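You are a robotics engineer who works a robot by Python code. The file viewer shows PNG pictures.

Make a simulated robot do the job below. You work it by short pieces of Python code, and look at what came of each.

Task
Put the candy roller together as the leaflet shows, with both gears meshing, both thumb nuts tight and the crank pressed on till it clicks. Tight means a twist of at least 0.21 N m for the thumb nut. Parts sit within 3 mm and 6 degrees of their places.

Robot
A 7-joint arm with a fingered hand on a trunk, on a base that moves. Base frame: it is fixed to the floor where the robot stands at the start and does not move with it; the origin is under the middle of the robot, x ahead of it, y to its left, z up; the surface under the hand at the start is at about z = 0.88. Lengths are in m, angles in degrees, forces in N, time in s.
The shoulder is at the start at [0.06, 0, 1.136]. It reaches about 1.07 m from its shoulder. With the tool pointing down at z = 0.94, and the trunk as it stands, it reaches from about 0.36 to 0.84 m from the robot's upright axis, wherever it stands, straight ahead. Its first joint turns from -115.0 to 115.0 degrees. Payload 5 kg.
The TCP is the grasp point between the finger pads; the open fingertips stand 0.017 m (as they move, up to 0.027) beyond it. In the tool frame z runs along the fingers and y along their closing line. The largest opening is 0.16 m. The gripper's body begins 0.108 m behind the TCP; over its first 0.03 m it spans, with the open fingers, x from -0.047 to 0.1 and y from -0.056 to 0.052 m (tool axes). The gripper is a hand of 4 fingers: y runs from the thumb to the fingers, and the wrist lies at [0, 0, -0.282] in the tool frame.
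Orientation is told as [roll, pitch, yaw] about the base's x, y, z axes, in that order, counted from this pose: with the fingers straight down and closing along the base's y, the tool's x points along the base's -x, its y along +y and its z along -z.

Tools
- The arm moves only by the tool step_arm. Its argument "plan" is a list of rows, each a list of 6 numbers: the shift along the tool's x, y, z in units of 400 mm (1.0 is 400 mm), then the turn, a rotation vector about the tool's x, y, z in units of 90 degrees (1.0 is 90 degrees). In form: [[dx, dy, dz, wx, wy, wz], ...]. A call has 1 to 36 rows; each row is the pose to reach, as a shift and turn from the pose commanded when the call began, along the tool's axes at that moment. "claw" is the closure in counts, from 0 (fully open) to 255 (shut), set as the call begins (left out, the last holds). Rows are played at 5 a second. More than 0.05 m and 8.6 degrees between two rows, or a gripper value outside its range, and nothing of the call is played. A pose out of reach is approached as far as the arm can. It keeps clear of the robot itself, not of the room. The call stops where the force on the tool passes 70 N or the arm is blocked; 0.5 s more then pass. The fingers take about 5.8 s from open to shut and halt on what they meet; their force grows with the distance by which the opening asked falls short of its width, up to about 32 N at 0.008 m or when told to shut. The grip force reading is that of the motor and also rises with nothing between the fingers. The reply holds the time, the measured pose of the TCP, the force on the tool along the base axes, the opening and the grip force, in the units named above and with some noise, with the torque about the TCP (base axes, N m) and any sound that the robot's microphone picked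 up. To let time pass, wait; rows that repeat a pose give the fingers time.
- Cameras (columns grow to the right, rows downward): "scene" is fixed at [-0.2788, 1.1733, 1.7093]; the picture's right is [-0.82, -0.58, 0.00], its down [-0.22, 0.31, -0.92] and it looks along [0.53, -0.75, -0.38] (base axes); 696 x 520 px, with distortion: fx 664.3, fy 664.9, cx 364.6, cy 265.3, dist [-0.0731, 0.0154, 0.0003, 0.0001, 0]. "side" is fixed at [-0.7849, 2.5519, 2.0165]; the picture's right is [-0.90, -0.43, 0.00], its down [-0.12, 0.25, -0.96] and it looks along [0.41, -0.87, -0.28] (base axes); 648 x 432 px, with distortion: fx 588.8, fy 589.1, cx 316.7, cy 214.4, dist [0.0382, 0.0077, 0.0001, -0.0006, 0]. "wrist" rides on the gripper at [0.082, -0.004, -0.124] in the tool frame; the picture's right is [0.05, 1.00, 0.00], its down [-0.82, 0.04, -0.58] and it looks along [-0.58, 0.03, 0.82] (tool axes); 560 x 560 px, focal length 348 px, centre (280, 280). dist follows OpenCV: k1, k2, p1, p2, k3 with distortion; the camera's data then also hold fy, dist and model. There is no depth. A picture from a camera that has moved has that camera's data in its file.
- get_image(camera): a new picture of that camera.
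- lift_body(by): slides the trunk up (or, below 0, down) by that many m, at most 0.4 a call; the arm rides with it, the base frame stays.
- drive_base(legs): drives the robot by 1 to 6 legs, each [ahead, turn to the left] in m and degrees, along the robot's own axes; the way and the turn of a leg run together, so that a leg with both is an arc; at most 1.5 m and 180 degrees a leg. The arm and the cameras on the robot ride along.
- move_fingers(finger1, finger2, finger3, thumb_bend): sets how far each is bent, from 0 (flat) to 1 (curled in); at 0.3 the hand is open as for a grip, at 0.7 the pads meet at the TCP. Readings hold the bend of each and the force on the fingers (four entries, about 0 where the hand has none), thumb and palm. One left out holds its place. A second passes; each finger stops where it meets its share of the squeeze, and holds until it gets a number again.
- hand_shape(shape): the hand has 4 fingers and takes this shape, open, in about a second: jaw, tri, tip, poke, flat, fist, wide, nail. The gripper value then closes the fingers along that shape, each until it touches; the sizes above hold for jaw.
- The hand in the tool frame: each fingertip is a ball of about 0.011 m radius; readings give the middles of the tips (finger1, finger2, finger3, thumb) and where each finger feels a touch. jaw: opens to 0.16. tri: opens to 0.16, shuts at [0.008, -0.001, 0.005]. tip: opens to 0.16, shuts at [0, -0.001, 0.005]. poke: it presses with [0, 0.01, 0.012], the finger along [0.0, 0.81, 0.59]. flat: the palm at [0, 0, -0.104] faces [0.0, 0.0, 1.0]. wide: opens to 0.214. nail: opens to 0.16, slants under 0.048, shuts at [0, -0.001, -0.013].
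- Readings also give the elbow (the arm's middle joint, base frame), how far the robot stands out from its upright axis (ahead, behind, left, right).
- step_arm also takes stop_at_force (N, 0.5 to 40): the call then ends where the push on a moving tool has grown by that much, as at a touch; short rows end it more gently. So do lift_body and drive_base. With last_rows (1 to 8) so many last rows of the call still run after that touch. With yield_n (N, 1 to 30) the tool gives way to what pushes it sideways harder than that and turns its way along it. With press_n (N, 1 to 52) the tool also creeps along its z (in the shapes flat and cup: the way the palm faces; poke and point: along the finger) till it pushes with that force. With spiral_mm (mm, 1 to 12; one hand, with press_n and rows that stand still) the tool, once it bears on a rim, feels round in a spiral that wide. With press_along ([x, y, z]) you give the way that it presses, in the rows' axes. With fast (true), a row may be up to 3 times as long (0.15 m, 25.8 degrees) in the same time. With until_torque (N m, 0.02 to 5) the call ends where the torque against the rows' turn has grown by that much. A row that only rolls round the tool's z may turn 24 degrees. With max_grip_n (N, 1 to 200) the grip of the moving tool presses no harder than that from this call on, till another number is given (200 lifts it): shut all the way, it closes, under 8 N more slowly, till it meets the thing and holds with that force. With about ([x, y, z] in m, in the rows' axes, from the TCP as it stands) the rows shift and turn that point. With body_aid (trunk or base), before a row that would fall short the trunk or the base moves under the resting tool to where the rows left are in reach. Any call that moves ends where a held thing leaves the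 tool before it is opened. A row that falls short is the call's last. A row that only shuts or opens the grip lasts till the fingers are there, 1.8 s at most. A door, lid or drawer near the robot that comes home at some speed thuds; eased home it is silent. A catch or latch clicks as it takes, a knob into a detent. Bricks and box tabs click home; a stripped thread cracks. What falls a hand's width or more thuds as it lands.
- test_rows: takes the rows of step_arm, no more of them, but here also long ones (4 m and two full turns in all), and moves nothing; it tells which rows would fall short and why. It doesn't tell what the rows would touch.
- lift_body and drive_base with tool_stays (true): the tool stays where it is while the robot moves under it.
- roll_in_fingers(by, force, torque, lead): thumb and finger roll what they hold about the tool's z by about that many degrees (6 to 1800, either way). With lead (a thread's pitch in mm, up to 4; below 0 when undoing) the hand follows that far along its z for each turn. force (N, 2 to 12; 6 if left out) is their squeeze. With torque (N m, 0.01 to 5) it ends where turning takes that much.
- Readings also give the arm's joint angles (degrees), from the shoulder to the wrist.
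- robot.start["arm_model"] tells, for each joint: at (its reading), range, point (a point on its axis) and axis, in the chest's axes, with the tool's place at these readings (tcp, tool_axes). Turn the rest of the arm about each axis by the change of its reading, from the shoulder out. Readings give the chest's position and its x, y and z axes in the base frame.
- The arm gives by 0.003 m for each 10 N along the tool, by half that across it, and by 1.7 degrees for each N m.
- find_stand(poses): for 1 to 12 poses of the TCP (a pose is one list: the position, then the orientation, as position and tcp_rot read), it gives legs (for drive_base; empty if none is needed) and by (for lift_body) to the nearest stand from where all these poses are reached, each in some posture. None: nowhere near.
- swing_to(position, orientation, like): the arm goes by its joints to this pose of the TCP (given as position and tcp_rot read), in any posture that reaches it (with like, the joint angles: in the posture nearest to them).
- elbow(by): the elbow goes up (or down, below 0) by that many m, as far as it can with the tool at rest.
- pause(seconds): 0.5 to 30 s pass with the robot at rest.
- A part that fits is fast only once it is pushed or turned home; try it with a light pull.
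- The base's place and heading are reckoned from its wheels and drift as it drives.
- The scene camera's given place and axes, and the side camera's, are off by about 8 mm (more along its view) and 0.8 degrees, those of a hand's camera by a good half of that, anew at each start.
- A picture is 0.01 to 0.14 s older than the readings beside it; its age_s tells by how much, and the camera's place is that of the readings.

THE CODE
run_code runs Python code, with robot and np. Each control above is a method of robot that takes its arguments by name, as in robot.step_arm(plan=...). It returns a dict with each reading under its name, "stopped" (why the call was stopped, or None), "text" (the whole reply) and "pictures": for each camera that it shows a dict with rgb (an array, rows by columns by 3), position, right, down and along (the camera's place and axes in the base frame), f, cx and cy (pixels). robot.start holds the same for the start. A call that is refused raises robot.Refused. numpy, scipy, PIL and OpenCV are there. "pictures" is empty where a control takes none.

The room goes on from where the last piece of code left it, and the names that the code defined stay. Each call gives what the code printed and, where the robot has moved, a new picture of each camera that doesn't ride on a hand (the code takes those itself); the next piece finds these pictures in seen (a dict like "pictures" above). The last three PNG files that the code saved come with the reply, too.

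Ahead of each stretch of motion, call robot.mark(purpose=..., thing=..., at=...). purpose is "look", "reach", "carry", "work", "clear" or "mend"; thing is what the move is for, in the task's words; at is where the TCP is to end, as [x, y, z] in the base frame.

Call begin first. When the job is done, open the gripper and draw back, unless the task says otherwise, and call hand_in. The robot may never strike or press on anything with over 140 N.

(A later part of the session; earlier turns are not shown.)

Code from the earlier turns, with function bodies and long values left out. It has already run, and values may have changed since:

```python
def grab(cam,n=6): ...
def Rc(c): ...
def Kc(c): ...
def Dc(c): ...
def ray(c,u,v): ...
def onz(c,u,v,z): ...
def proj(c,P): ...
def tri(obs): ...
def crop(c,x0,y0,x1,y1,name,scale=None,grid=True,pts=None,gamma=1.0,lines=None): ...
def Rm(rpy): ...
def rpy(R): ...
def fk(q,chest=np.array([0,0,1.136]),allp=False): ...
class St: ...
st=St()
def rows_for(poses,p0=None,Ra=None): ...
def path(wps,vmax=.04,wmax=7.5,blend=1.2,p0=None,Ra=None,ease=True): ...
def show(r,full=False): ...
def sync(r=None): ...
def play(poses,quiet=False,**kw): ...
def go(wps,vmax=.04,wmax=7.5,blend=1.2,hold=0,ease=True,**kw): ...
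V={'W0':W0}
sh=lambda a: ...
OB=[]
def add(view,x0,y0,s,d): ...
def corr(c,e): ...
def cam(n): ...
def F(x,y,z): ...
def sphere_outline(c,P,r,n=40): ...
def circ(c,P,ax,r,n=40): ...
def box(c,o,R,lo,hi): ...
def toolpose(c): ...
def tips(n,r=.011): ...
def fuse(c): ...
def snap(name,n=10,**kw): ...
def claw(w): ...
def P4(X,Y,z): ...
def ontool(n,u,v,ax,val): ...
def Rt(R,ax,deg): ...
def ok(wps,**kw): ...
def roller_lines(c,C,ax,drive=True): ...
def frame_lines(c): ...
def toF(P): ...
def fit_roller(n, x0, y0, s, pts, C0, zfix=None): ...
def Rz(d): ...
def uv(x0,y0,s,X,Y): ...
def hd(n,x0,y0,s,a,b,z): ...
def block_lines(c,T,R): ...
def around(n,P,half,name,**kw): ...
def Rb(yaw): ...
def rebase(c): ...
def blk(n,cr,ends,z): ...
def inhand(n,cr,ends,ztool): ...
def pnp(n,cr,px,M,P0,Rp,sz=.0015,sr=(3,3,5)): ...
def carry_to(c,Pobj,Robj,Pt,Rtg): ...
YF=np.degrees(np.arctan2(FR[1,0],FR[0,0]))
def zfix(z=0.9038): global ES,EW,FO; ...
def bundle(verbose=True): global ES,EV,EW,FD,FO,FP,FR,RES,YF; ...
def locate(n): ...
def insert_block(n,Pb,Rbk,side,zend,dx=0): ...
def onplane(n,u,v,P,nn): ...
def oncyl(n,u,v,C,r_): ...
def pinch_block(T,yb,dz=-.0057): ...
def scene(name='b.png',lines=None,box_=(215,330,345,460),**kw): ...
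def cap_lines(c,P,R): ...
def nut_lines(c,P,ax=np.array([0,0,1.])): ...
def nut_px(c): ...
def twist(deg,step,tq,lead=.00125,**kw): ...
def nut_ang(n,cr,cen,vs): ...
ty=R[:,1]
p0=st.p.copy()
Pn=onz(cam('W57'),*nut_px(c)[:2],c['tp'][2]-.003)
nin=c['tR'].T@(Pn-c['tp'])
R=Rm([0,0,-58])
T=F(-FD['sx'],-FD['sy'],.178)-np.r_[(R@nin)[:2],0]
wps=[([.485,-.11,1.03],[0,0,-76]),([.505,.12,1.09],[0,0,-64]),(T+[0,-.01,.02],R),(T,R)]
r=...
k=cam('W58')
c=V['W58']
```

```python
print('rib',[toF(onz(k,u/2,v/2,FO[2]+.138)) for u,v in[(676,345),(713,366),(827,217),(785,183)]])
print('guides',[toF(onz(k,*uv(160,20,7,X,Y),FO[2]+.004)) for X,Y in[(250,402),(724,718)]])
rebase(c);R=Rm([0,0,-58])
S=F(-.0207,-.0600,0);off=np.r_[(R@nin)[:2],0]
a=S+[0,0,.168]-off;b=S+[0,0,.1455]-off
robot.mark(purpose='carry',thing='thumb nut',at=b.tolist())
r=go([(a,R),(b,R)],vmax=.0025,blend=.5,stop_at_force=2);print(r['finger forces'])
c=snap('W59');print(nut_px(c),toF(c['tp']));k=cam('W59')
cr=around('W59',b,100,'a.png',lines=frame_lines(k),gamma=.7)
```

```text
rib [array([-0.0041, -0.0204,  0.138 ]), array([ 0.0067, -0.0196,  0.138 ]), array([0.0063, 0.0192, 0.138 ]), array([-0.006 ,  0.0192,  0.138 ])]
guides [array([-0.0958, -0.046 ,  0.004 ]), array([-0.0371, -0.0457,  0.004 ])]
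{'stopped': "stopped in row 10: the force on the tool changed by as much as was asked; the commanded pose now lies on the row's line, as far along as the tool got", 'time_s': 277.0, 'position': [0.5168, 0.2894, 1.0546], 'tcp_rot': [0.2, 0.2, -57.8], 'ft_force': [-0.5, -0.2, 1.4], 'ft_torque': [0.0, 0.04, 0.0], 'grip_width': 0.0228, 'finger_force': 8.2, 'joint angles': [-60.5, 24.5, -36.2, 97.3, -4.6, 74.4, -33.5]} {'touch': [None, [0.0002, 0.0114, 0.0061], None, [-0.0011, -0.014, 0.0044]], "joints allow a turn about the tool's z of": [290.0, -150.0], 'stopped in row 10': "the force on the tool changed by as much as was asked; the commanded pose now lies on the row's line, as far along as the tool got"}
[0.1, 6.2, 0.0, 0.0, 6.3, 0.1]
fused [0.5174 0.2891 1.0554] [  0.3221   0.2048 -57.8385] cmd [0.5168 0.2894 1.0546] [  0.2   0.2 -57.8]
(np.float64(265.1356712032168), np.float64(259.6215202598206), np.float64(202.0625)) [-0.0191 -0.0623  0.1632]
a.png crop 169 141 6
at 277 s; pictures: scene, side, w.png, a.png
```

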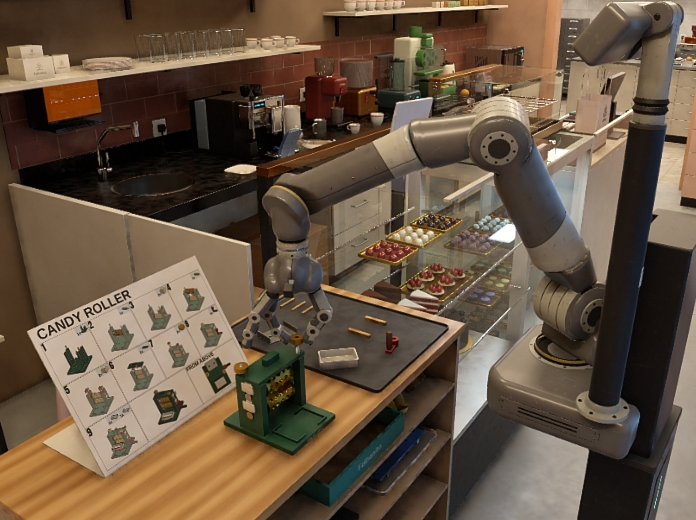

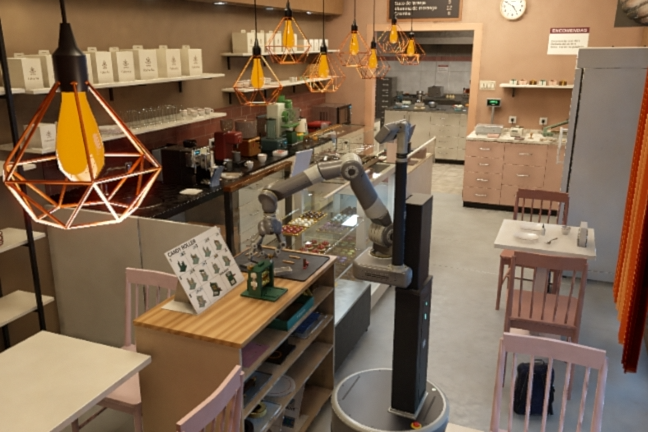

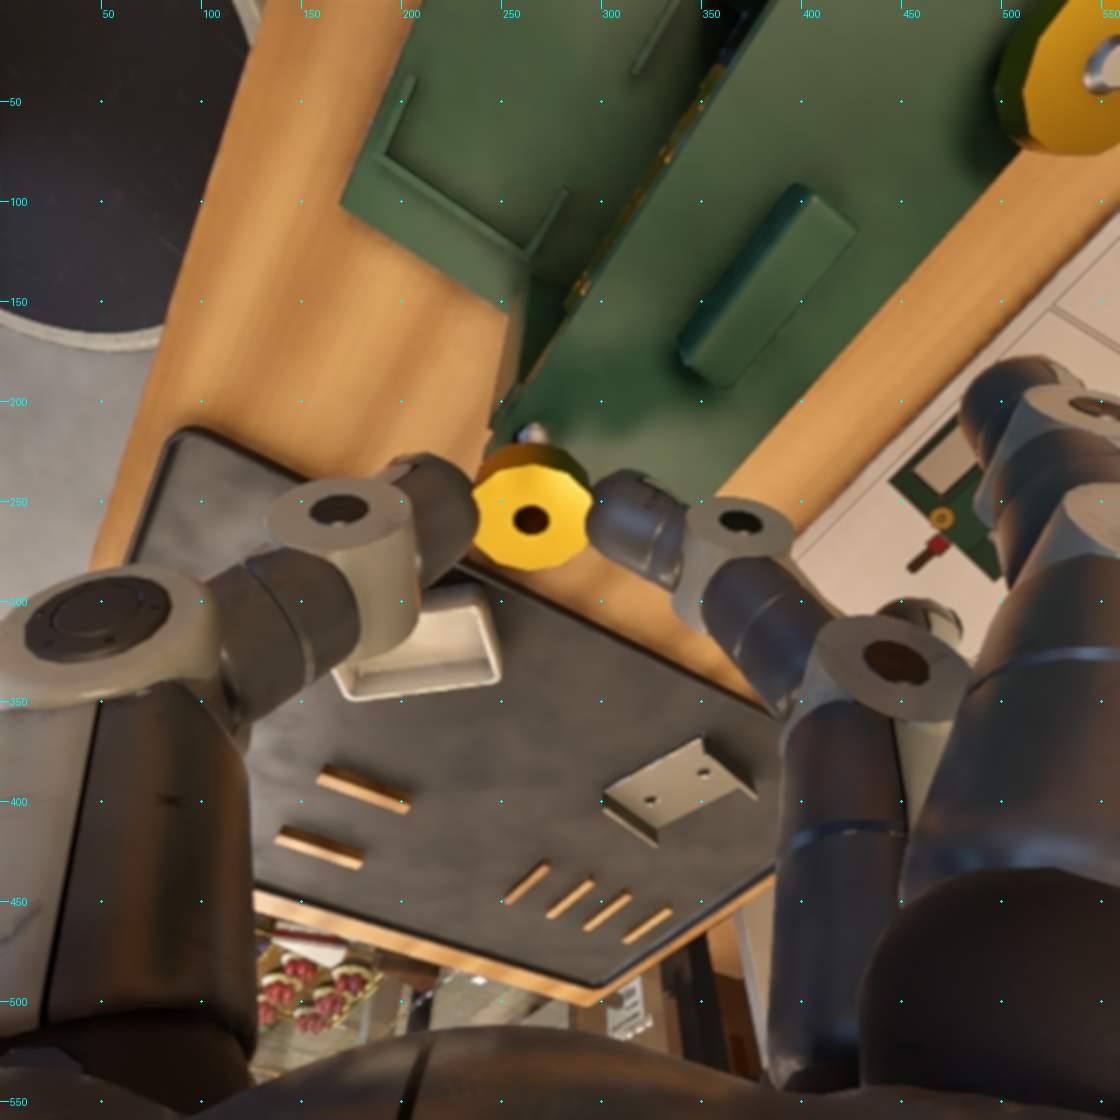

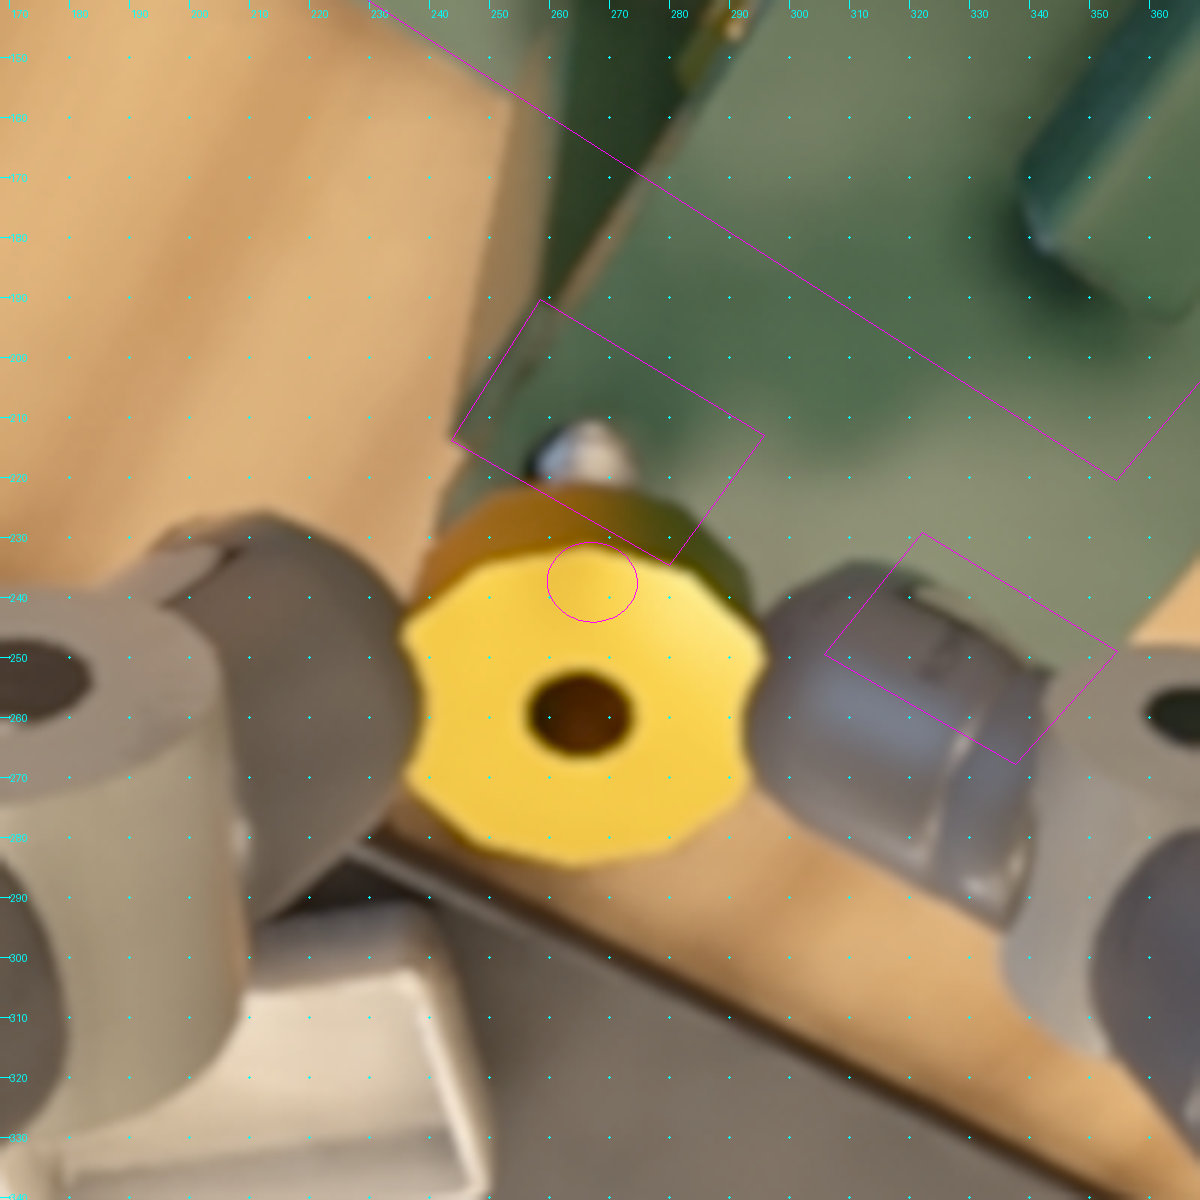

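```python
c=V['W59'];k=cam('W59')
Pn=onz(k,*nut_px(c)[:2],c['tp'][2]-.003);print(toF(Pn))
ax=c['tR']@np.array([-np.sin(np.radians(4.5)),0,-np.cos(np.radians(4.5))])
crop(c,220,190,320,300,'b.png',scale=10,lines=cap_lines(k,F(0,0,.124),Rz(YF))+[circ(k,F(-FD['sx'],-FD['sy'],.124),[0,0,1],.0035)]+nut_lines(k,Pn,ax))
print(toF(Pn-ax*.0162))
s=scene('c.png',box_=(265,315,335,385))
c8=V['W58'];k8=cam('W58')
crop(c8,220,190,320,300,'a.png',scale=10,lines=nut_lines(k8,onz(k8,*nut_px(c8)[:2],c8['tp'][2]-.003)))
```

```text
[-0.0203 -0.062   0.1602]
[-0.0209 -0.0608  0.144 ]
at 277 s; pictures: b.png, c.png, a.png
```

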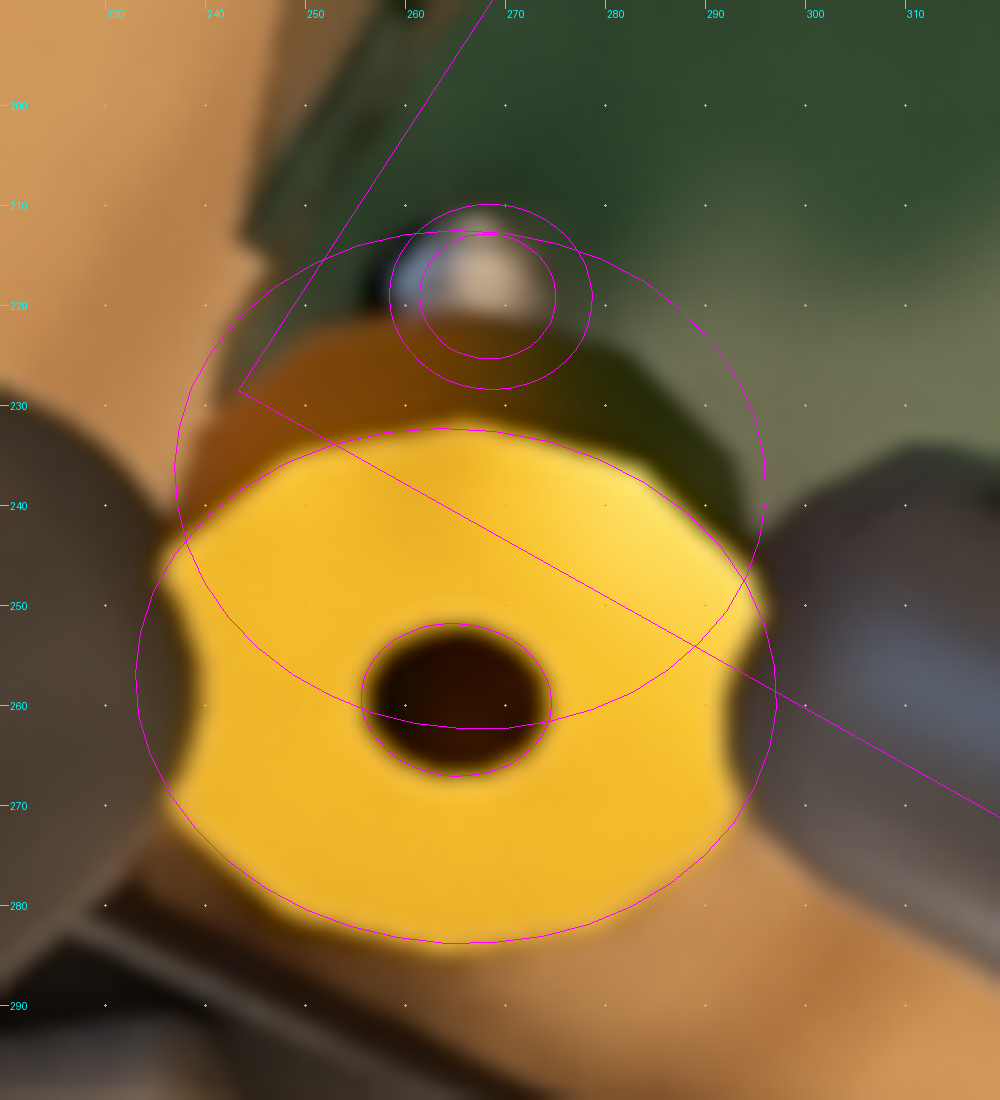

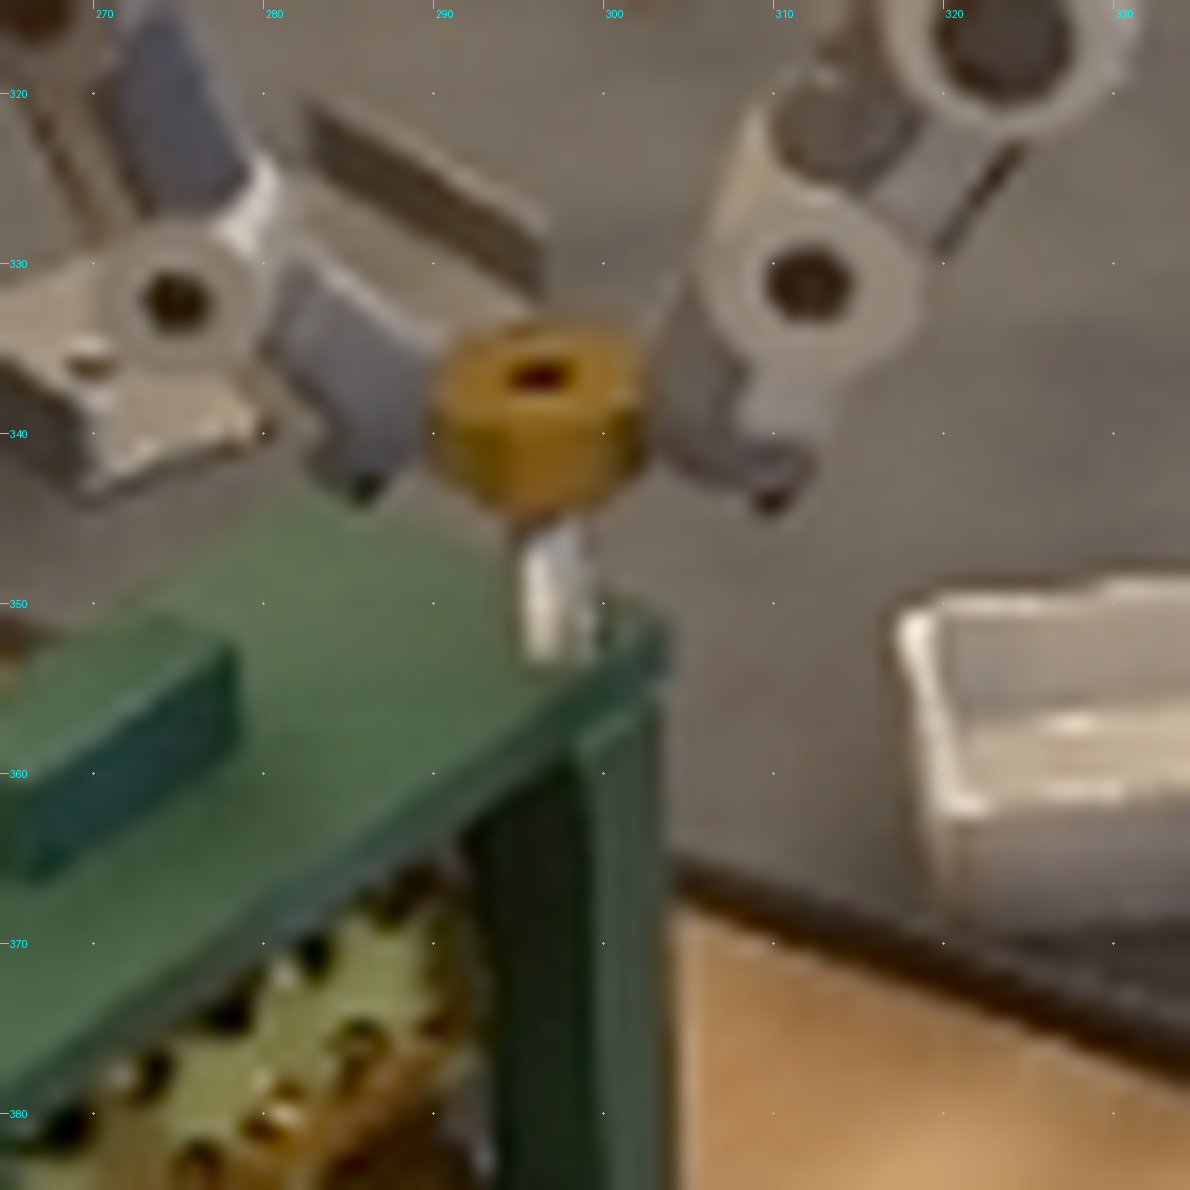

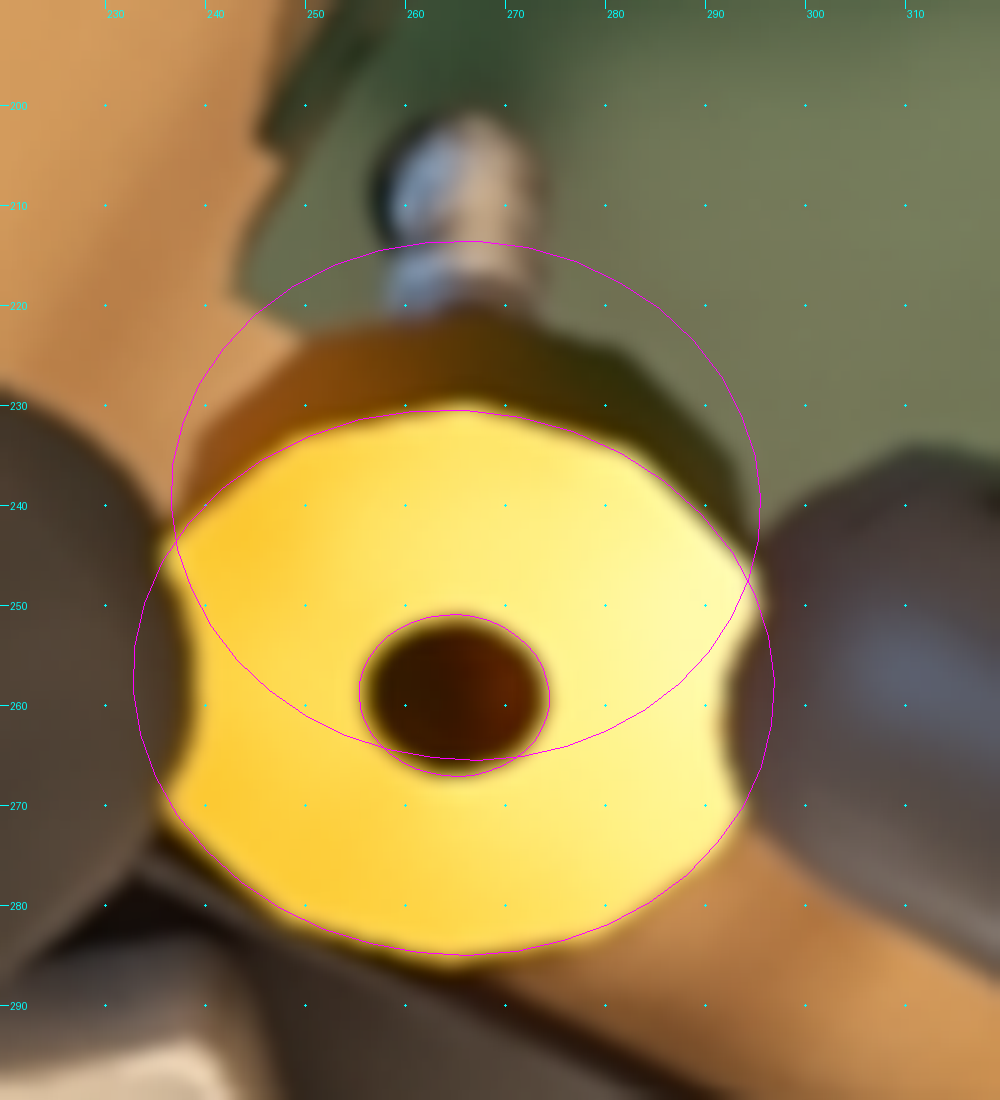

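```python
rebase(V['W59']);p0=st.p.copy();R=st.R.copy();D=lambda x,y,z:Rz(YF)@np.array([x,y,z])/1000
ps=[(p0+D(-.7,.3,.5),R),(p0+D(-1.3,.7,.4),R),(p0+D(-1.4,.9,-.5),R),(p0+D(-1.6,1.2,-2),R)]+[(p0+D(-1.7,1.5,-z),R) for z in np.arange(4,17.1,1.85)]
robot.mark(purpose='carry',thing='thumb nut',at=ps[-1][0].tolist())
r=play(ps,stop_at_force=2);print(r['finger forces'])
c=snap('W60');print(nut_px(c),toF(c['tp']));k=cam('W60')
def nutview(n,name='a.png'):
    c=V[n];k=cam(n);Pn=onz(k,*nut_px(c)[:2],c['tp'][2]-.003);print('nut',toF(Pn))
    crop(c,220,190,320,300,name,scale=10,lines=cap_lines(k,F(0,0,.124),Rz(YF))+[circ(k,F(-FD['sx'],-FD['sy'],z),[0,0,1],.0037) for z in(.124,.144)]+nut_lines(k,Pn)[:1])
nutview('W60');s=scene('c.png',box_=(265,315,335,385))
```

```text
{'stopped': "stopped in row 12: the force on the tool changed by as much as was asked; the commanded pose now lies on the row's line, as far along as the tool got", 'time_s': 279.9, 'position': [0.5145, 0.2923, 1.042], 'tcp_rot': [0.2, 0.2, -57.8], 'ft_force': [1.7, 0.7, 0.4], 'ft_torque': [0.01, -0.03, -0.05], 'grip_width': 0.0228, 'finger_force': 7.6, 'joint angles': [-60.5, 25.1, -35.6, 98.5, -3.4, 72.1, -32.8]} {'touch': [None, [0.0016, 0.0122, 0.0063], None, [-0.0013, -0.0134, 0.005]], "joints allow a turn about the tool's z of": [290.0, -150.0], 'stopped in row 12': "the force on the tool changed by as much as was asked; the commanded pose now lies on the row's line, as far along as the tool got"}
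[0.0, 7.6, 0.0, 0.0, 5.2, 0.0]
fused [0.5151 0.2917 1.0428] [  0.3409   0.1706 -57.7681] cmd [0.5145 0.2923 1.042 ] [  0.2   0.2 -57.8]
(np.float64(265.763916015625), np.float64(262.810791015625), np.float64(64.0)) [-0.0213 -0.0597  0.1505]
nut [-0.0214 -0.0606  0.1475]
at 280 s; pictures: scene, side, w.png, a.png, c.png
```

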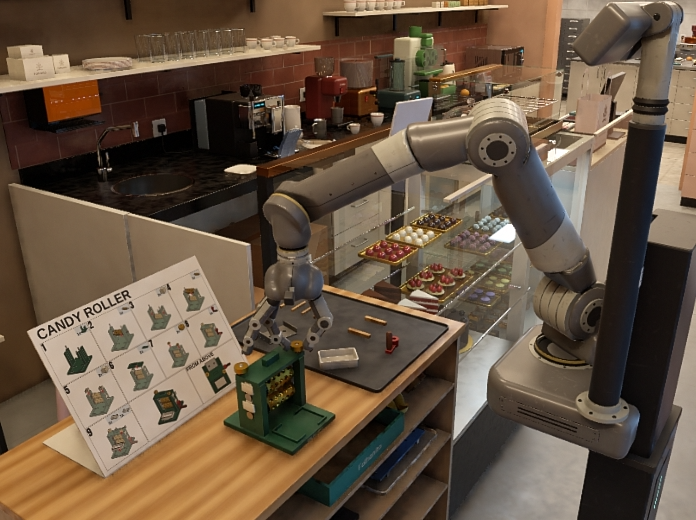

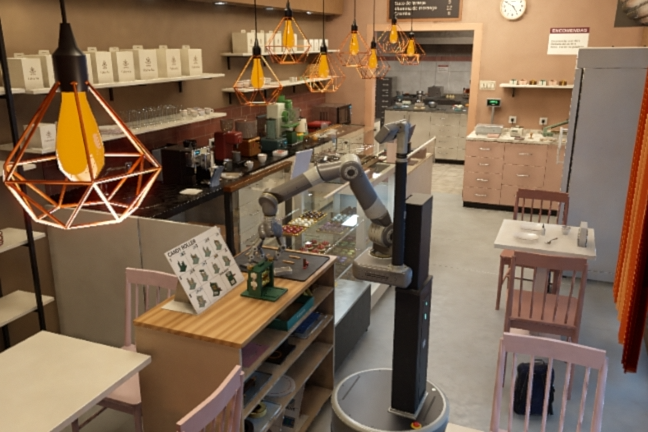

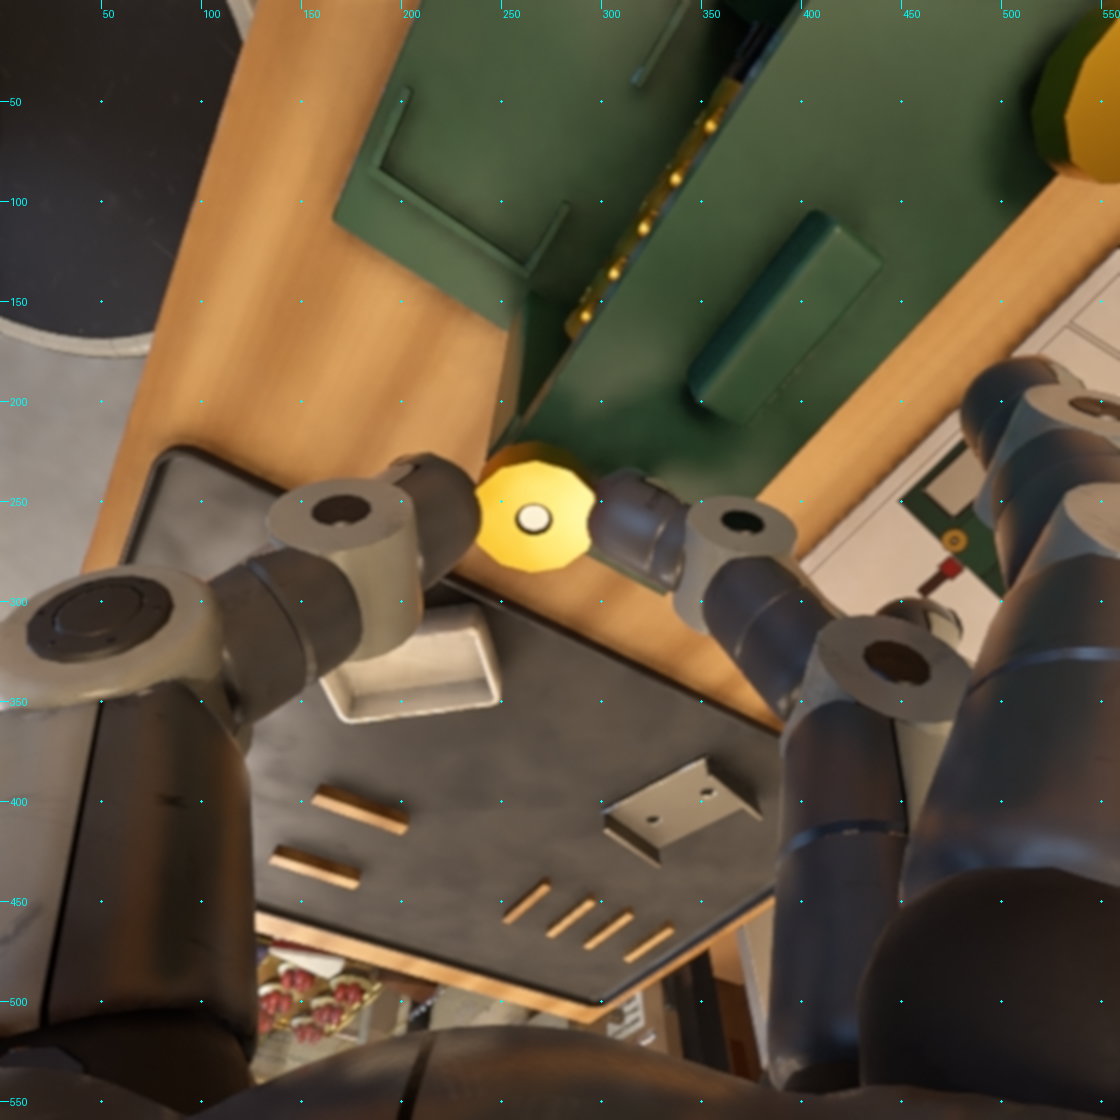

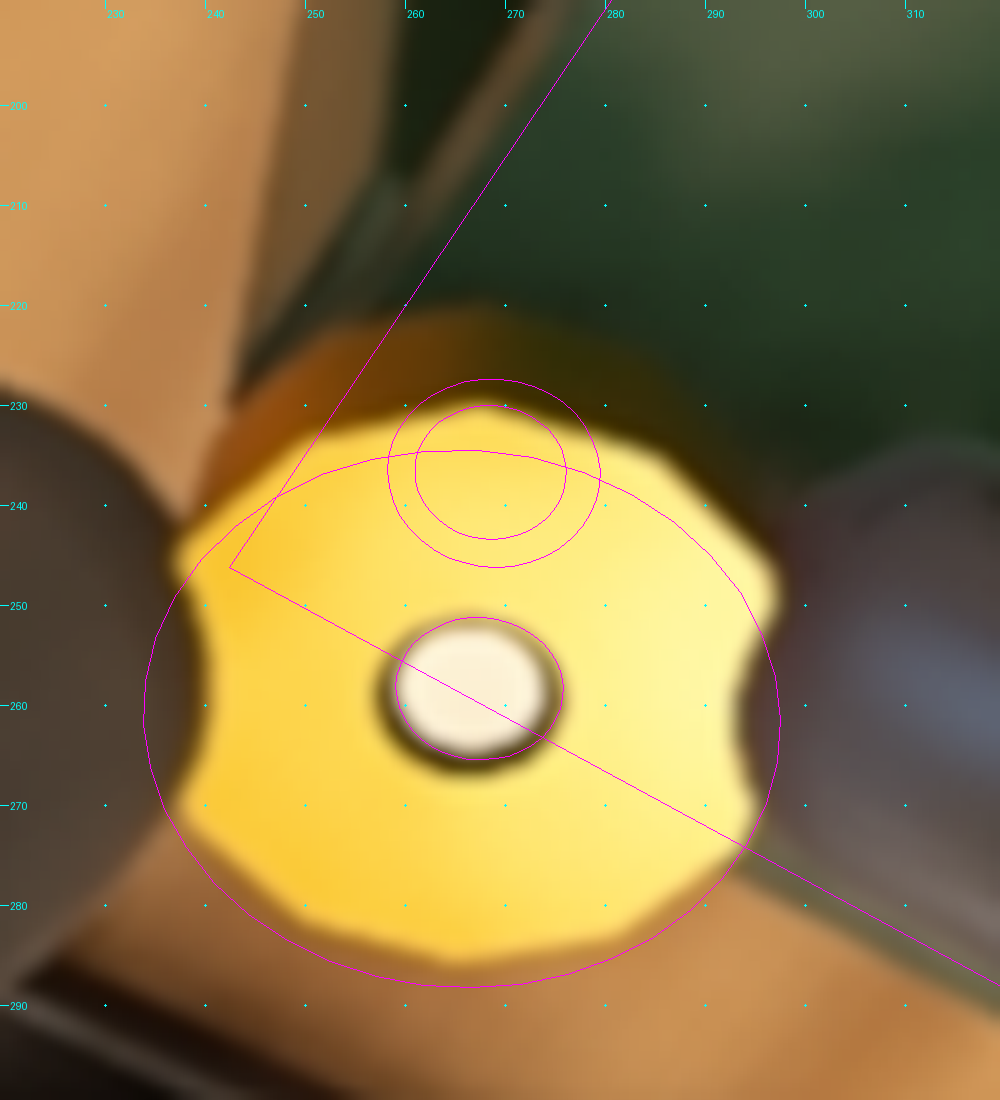

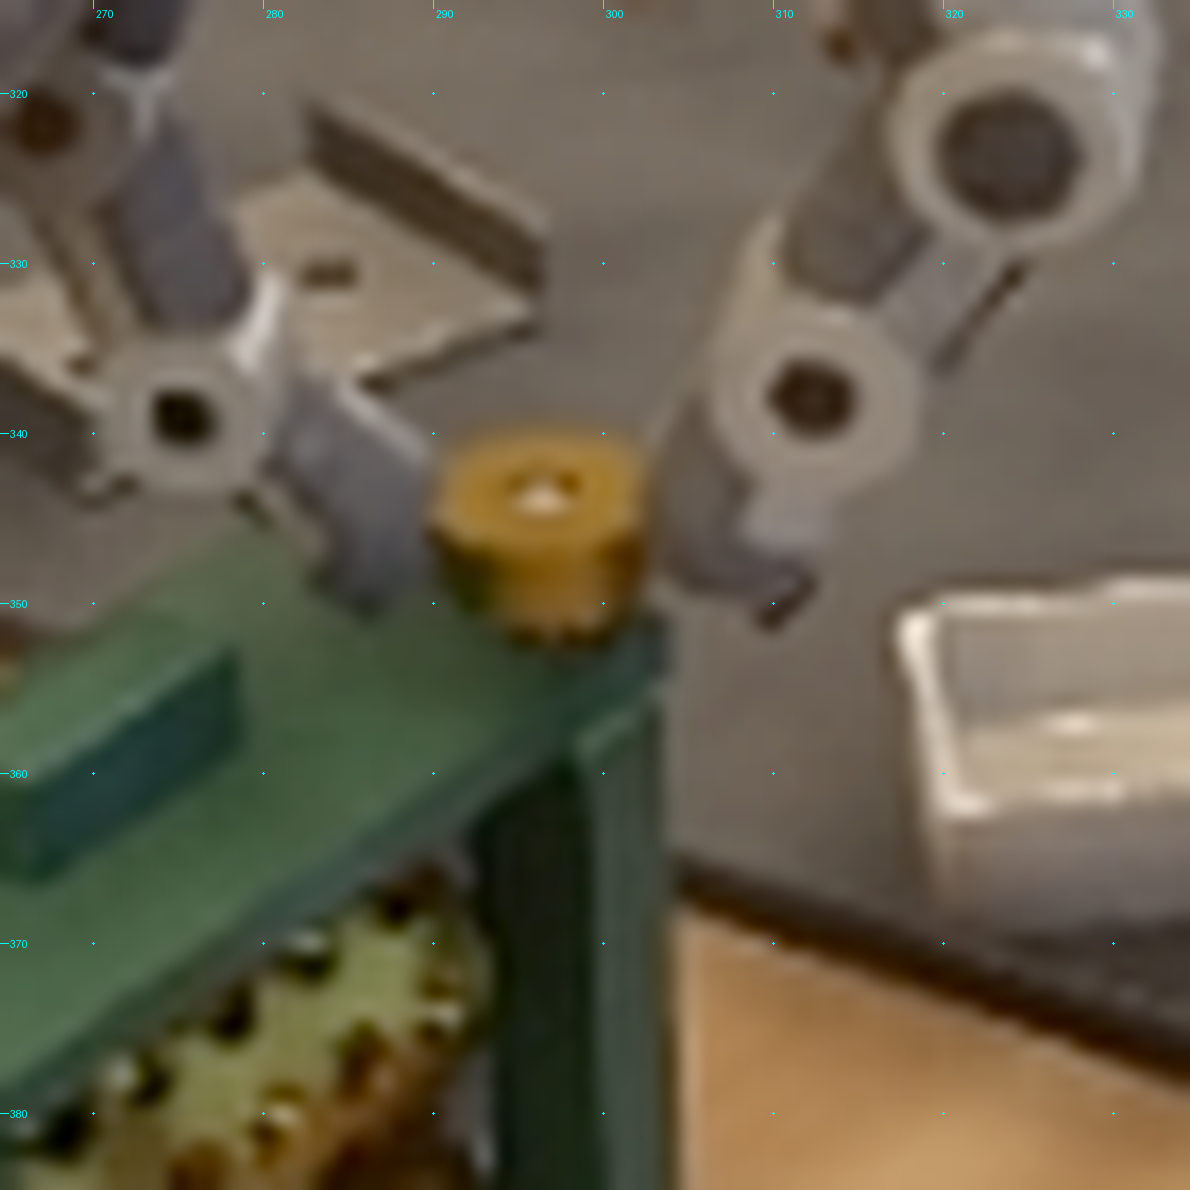

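```python
rebase(V['W60'])
def roll(deg,step=15,piv=(.0004,-.0007,0),**kw):
    n=int(np.ceil(abs(deg)/step+1));t=np.linspace(0,n,n*20+1);v=np.minimum(1,np.minimum(t,n-t)/1.);s=np.cumsum(v);s=s[::20][1:]/s[-1]
    P=st.p+st.R@np.array(piv);R1=Rt(st.R,'z',deg)
    r=robot.step_arm(plan=[[0,0,0,0,0,float(deg*x/90)] for x in s],about=list(piv),**kw);st.r=r
    if r['stopped'] or 'press_n' in kw: sync(r)
    else: st.p,st.R=P-R1@np.array(piv),R1
    show(r);print(r['finger forces']);return r
robot.mark(purpose='work',thing='thumb nut',at=F(-FD['sx'],-FD['sy'],.146).tolist())
r=roll(197,12,piv=(.0002,-.0003,0),press_n=2,until_torque=.2)
c=snap('W61');print(toF(c['tp']))
nutview('W61');s=scene('c.png',box_=(265,315,335,385))
```

```text
{'stopped': None, 'time_s': 283.9, 'position': [0.5141, 0.2927, 1.0408], 'tcp_rot': [0.1, 0.1, 104.9], 'ft_force': [0.8, 1.0, 2.7], 'ft_torque': [-0.02, -0.04, 0.03], 'grip_width': 0.0225, 'finger_force': 7.4, 'joint angles': [-85.2, 50.6, -81.0, 98.3, 23.4, 93.1, 131.8]} {'touch': [None, [-0.0001, 0.0113, 0.0055], None, [-0.0002, -0.0144, 0.0042]], "joints allow a turn about the tool's z of": [100.0, -350.0]}
[0.0, 6.2, 0.0, 0.0, 7.3, 0.1]
fused [0.5139 0.293  1.0414] [  0.1667   0.0775 104.8635] cmd [0.5141 0.2927 1.0408] [  0.1   0.1 104.9]
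[-0.0224 -0.0583  0.1491]
nut [-0.0212 -0.0591  0.1461]
at 284 s; pictures: scene, side, w.png, a.png, c.png
```

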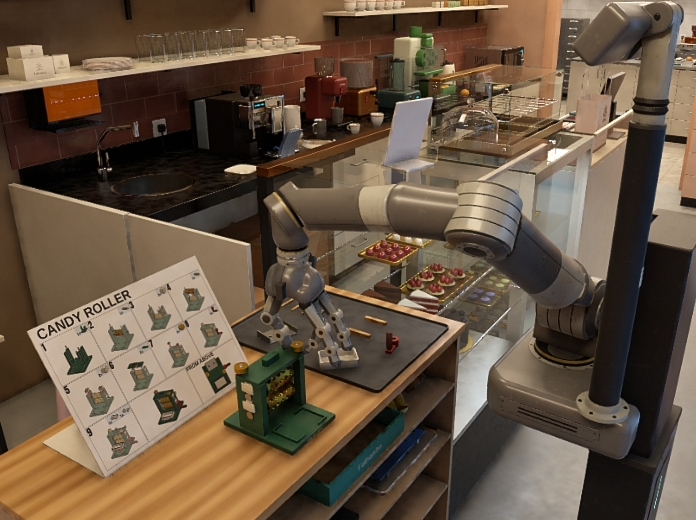

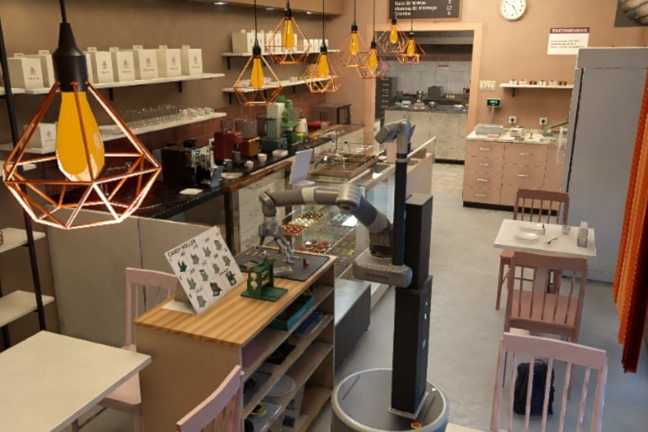

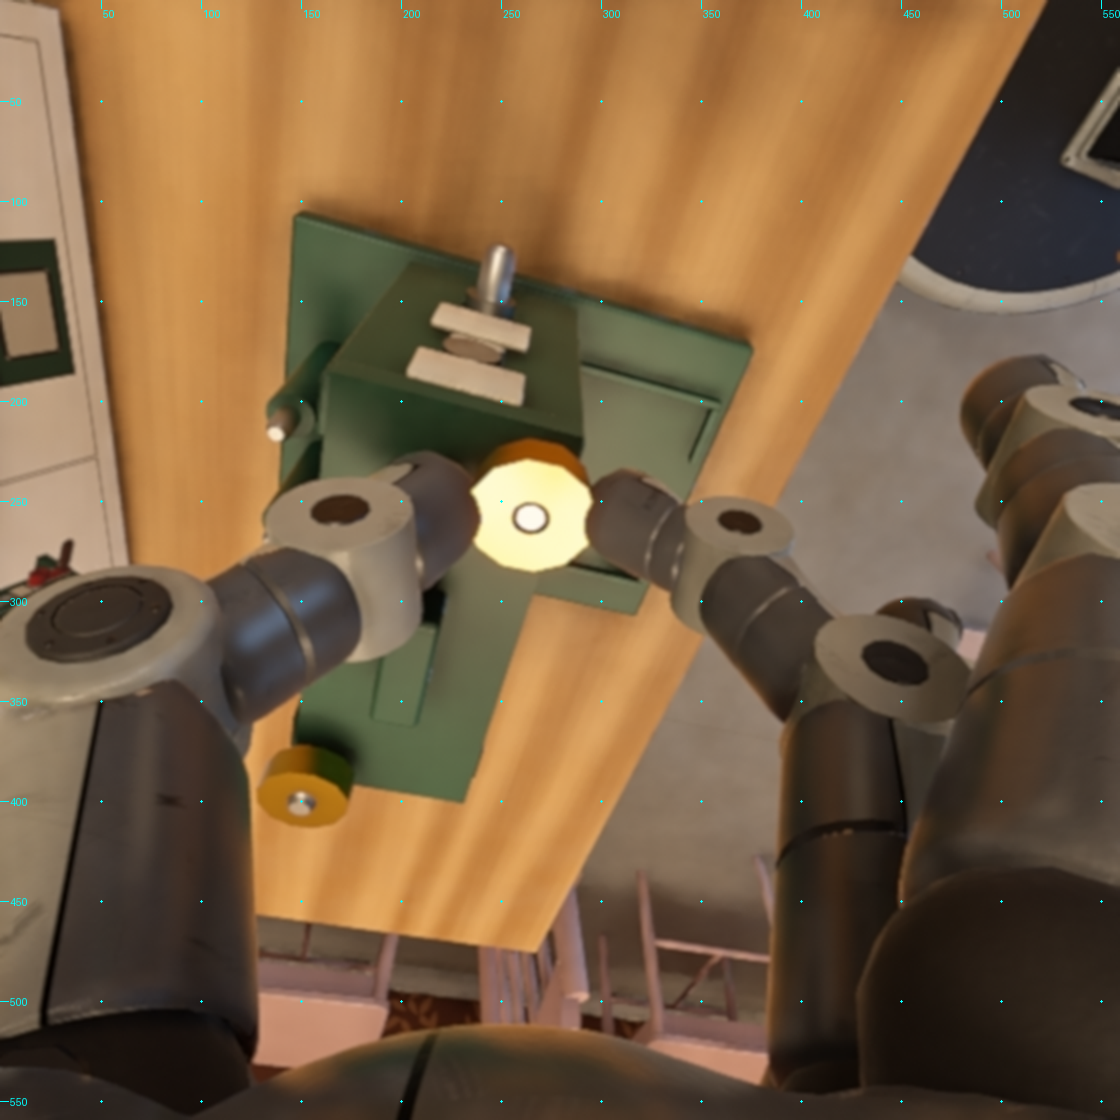

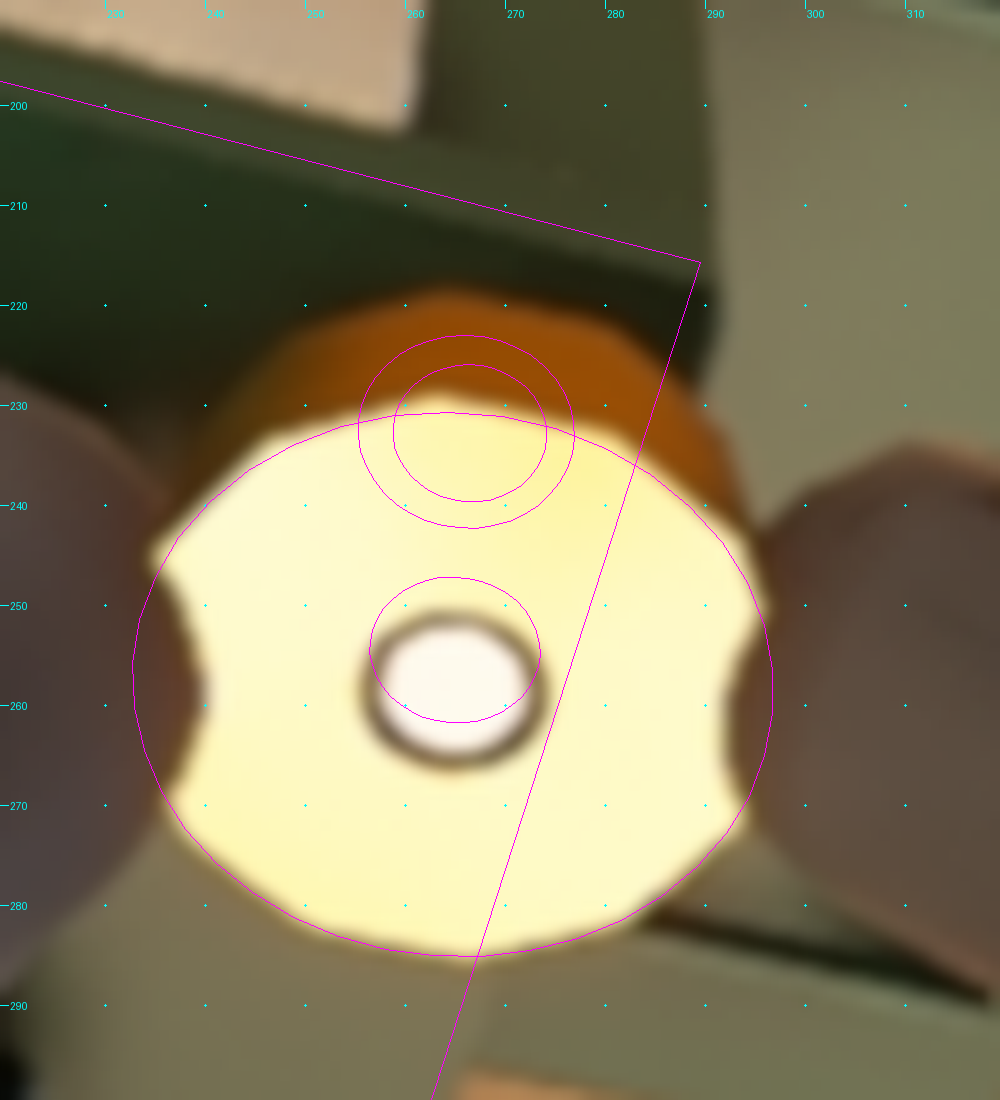

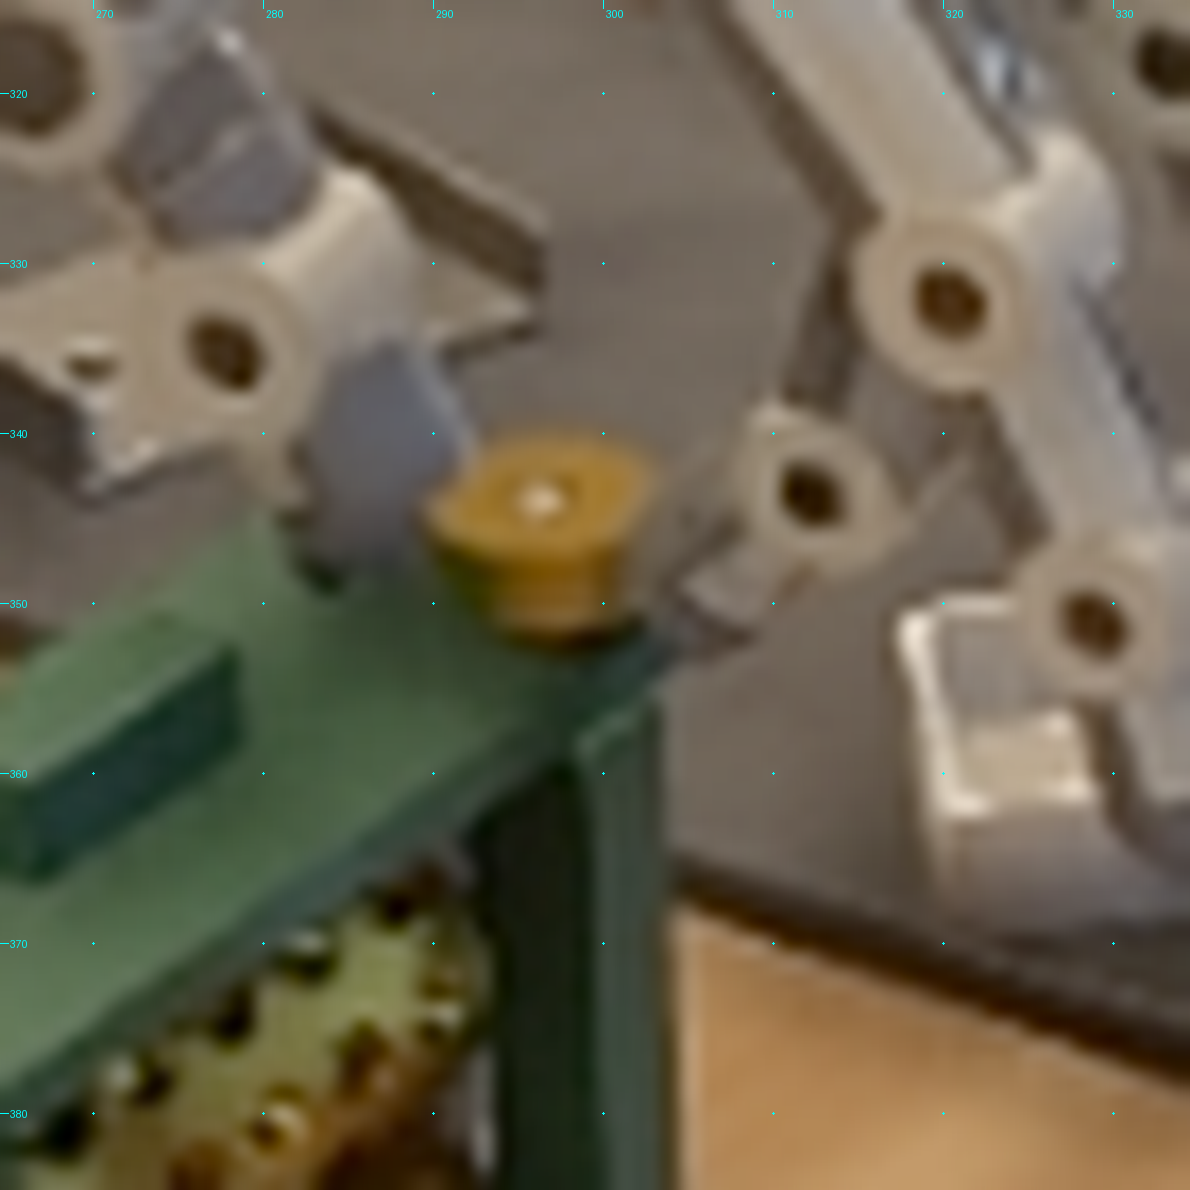

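```python
def ramp(deg,step):
    n=int(np.ceil(abs(deg)/step+1));t=np.linspace(0,n,n*20+1);v=np.minimum(1,np.minimum(t,n-t)/1.);s=np.cumsum(v);return deg*s[::20][1:]/s[-1]
PIV=[.0005,-.0007,0]
def brief(r):
    print(r['stopped'],r['time_s'],toF(np.array(r['position'])),r['tcp_rot'],'F',r['ft_force'],'T',r['ft_torque'],r['grip_width'],r['finger forces'],r.get('touch'),[v for k,v in r.items() if 'sound' in k or 'heard' in k])
def back(deg,dz=0,dxy=(0,0)):
    s=list(st.R.T@np.array([dxy[0],dxy[1],-dz])/.4)
    r=robot.step_arm(plan=[[0]*6]+([s+[0,0,0]] if any(s) else [])+[s+[0,0,float(a/90)] for a in ramp(-deg,21)],about=PIV,claw=claw(.0315));sync(r);brief(r);return r
def stroke(deg,g=8,tq=.12,step=15):
    r=robot.step_arm(plan=[[0]*6]+[[0,0,0,0,0,float(a/90)] for a in ramp(deg,step)],about=PIV,claw=255,max_grip_n=g,until_torque=tq);sync(r);brief(r);return r
robot.mark(purpose='work',thing='thumb nut',at=F(-FD['sx'],-FD['sy'],.146).tolist())
r=back(197,.0015);c=snap('W62');print(toF(c['tp']));nutview('W62','b.png')
if not r['stopped'] and max(r['finger forces'])<1:
    r=stroke(197);c=snap('W63');print(toF(c['tp']));nutview('W63')
```

```text
None 287.6 [-0.0199 -0.0603  0.1462] [0.1, -0.1, -57.8] F [0.2, 0.4, -0.5] T [0.03, 0.04, -0.03] 0.0322 [0.1, 0.0, 0.1, 0.1, 0.0, 0.0] None []
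fused [0.5166 0.2906 1.0388] [  0.1198  -0.0745 -57.7517] cmd [0.5165 0.2911 1.0384] [  0.1  -0.1 -57.8]
[-0.0198 -0.0608  0.1465]
nut [-0.0206 -0.0607  0.1435]
None 291.9 [-0.0215 -0.0592  0.1468] [-0.1, -0.2, 105.2] F [0.8, 1.9, -1.0] T [0.0, 0.03, 0.04] 0.0233 [0.0, 5.9, 0.1, 0.1, 7.1, 0.1] [None, [0.0012, 0.0116, 0.0064], None, [-0.0011, -0.0137, 0.0044]] []
fused [0.5147 0.2918 1.0391] [ -0.0627  -0.2443 105.2287] cmd [0.5148 0.2922 1.039 ] [ -0.1  -0.2 105.2]
[-0.0216 -0.0596  0.1468]
nut [-0.0206 -0.0604  0.1438]
at 292 s; pictures: scene, side, b.png, w.png, a.png
```

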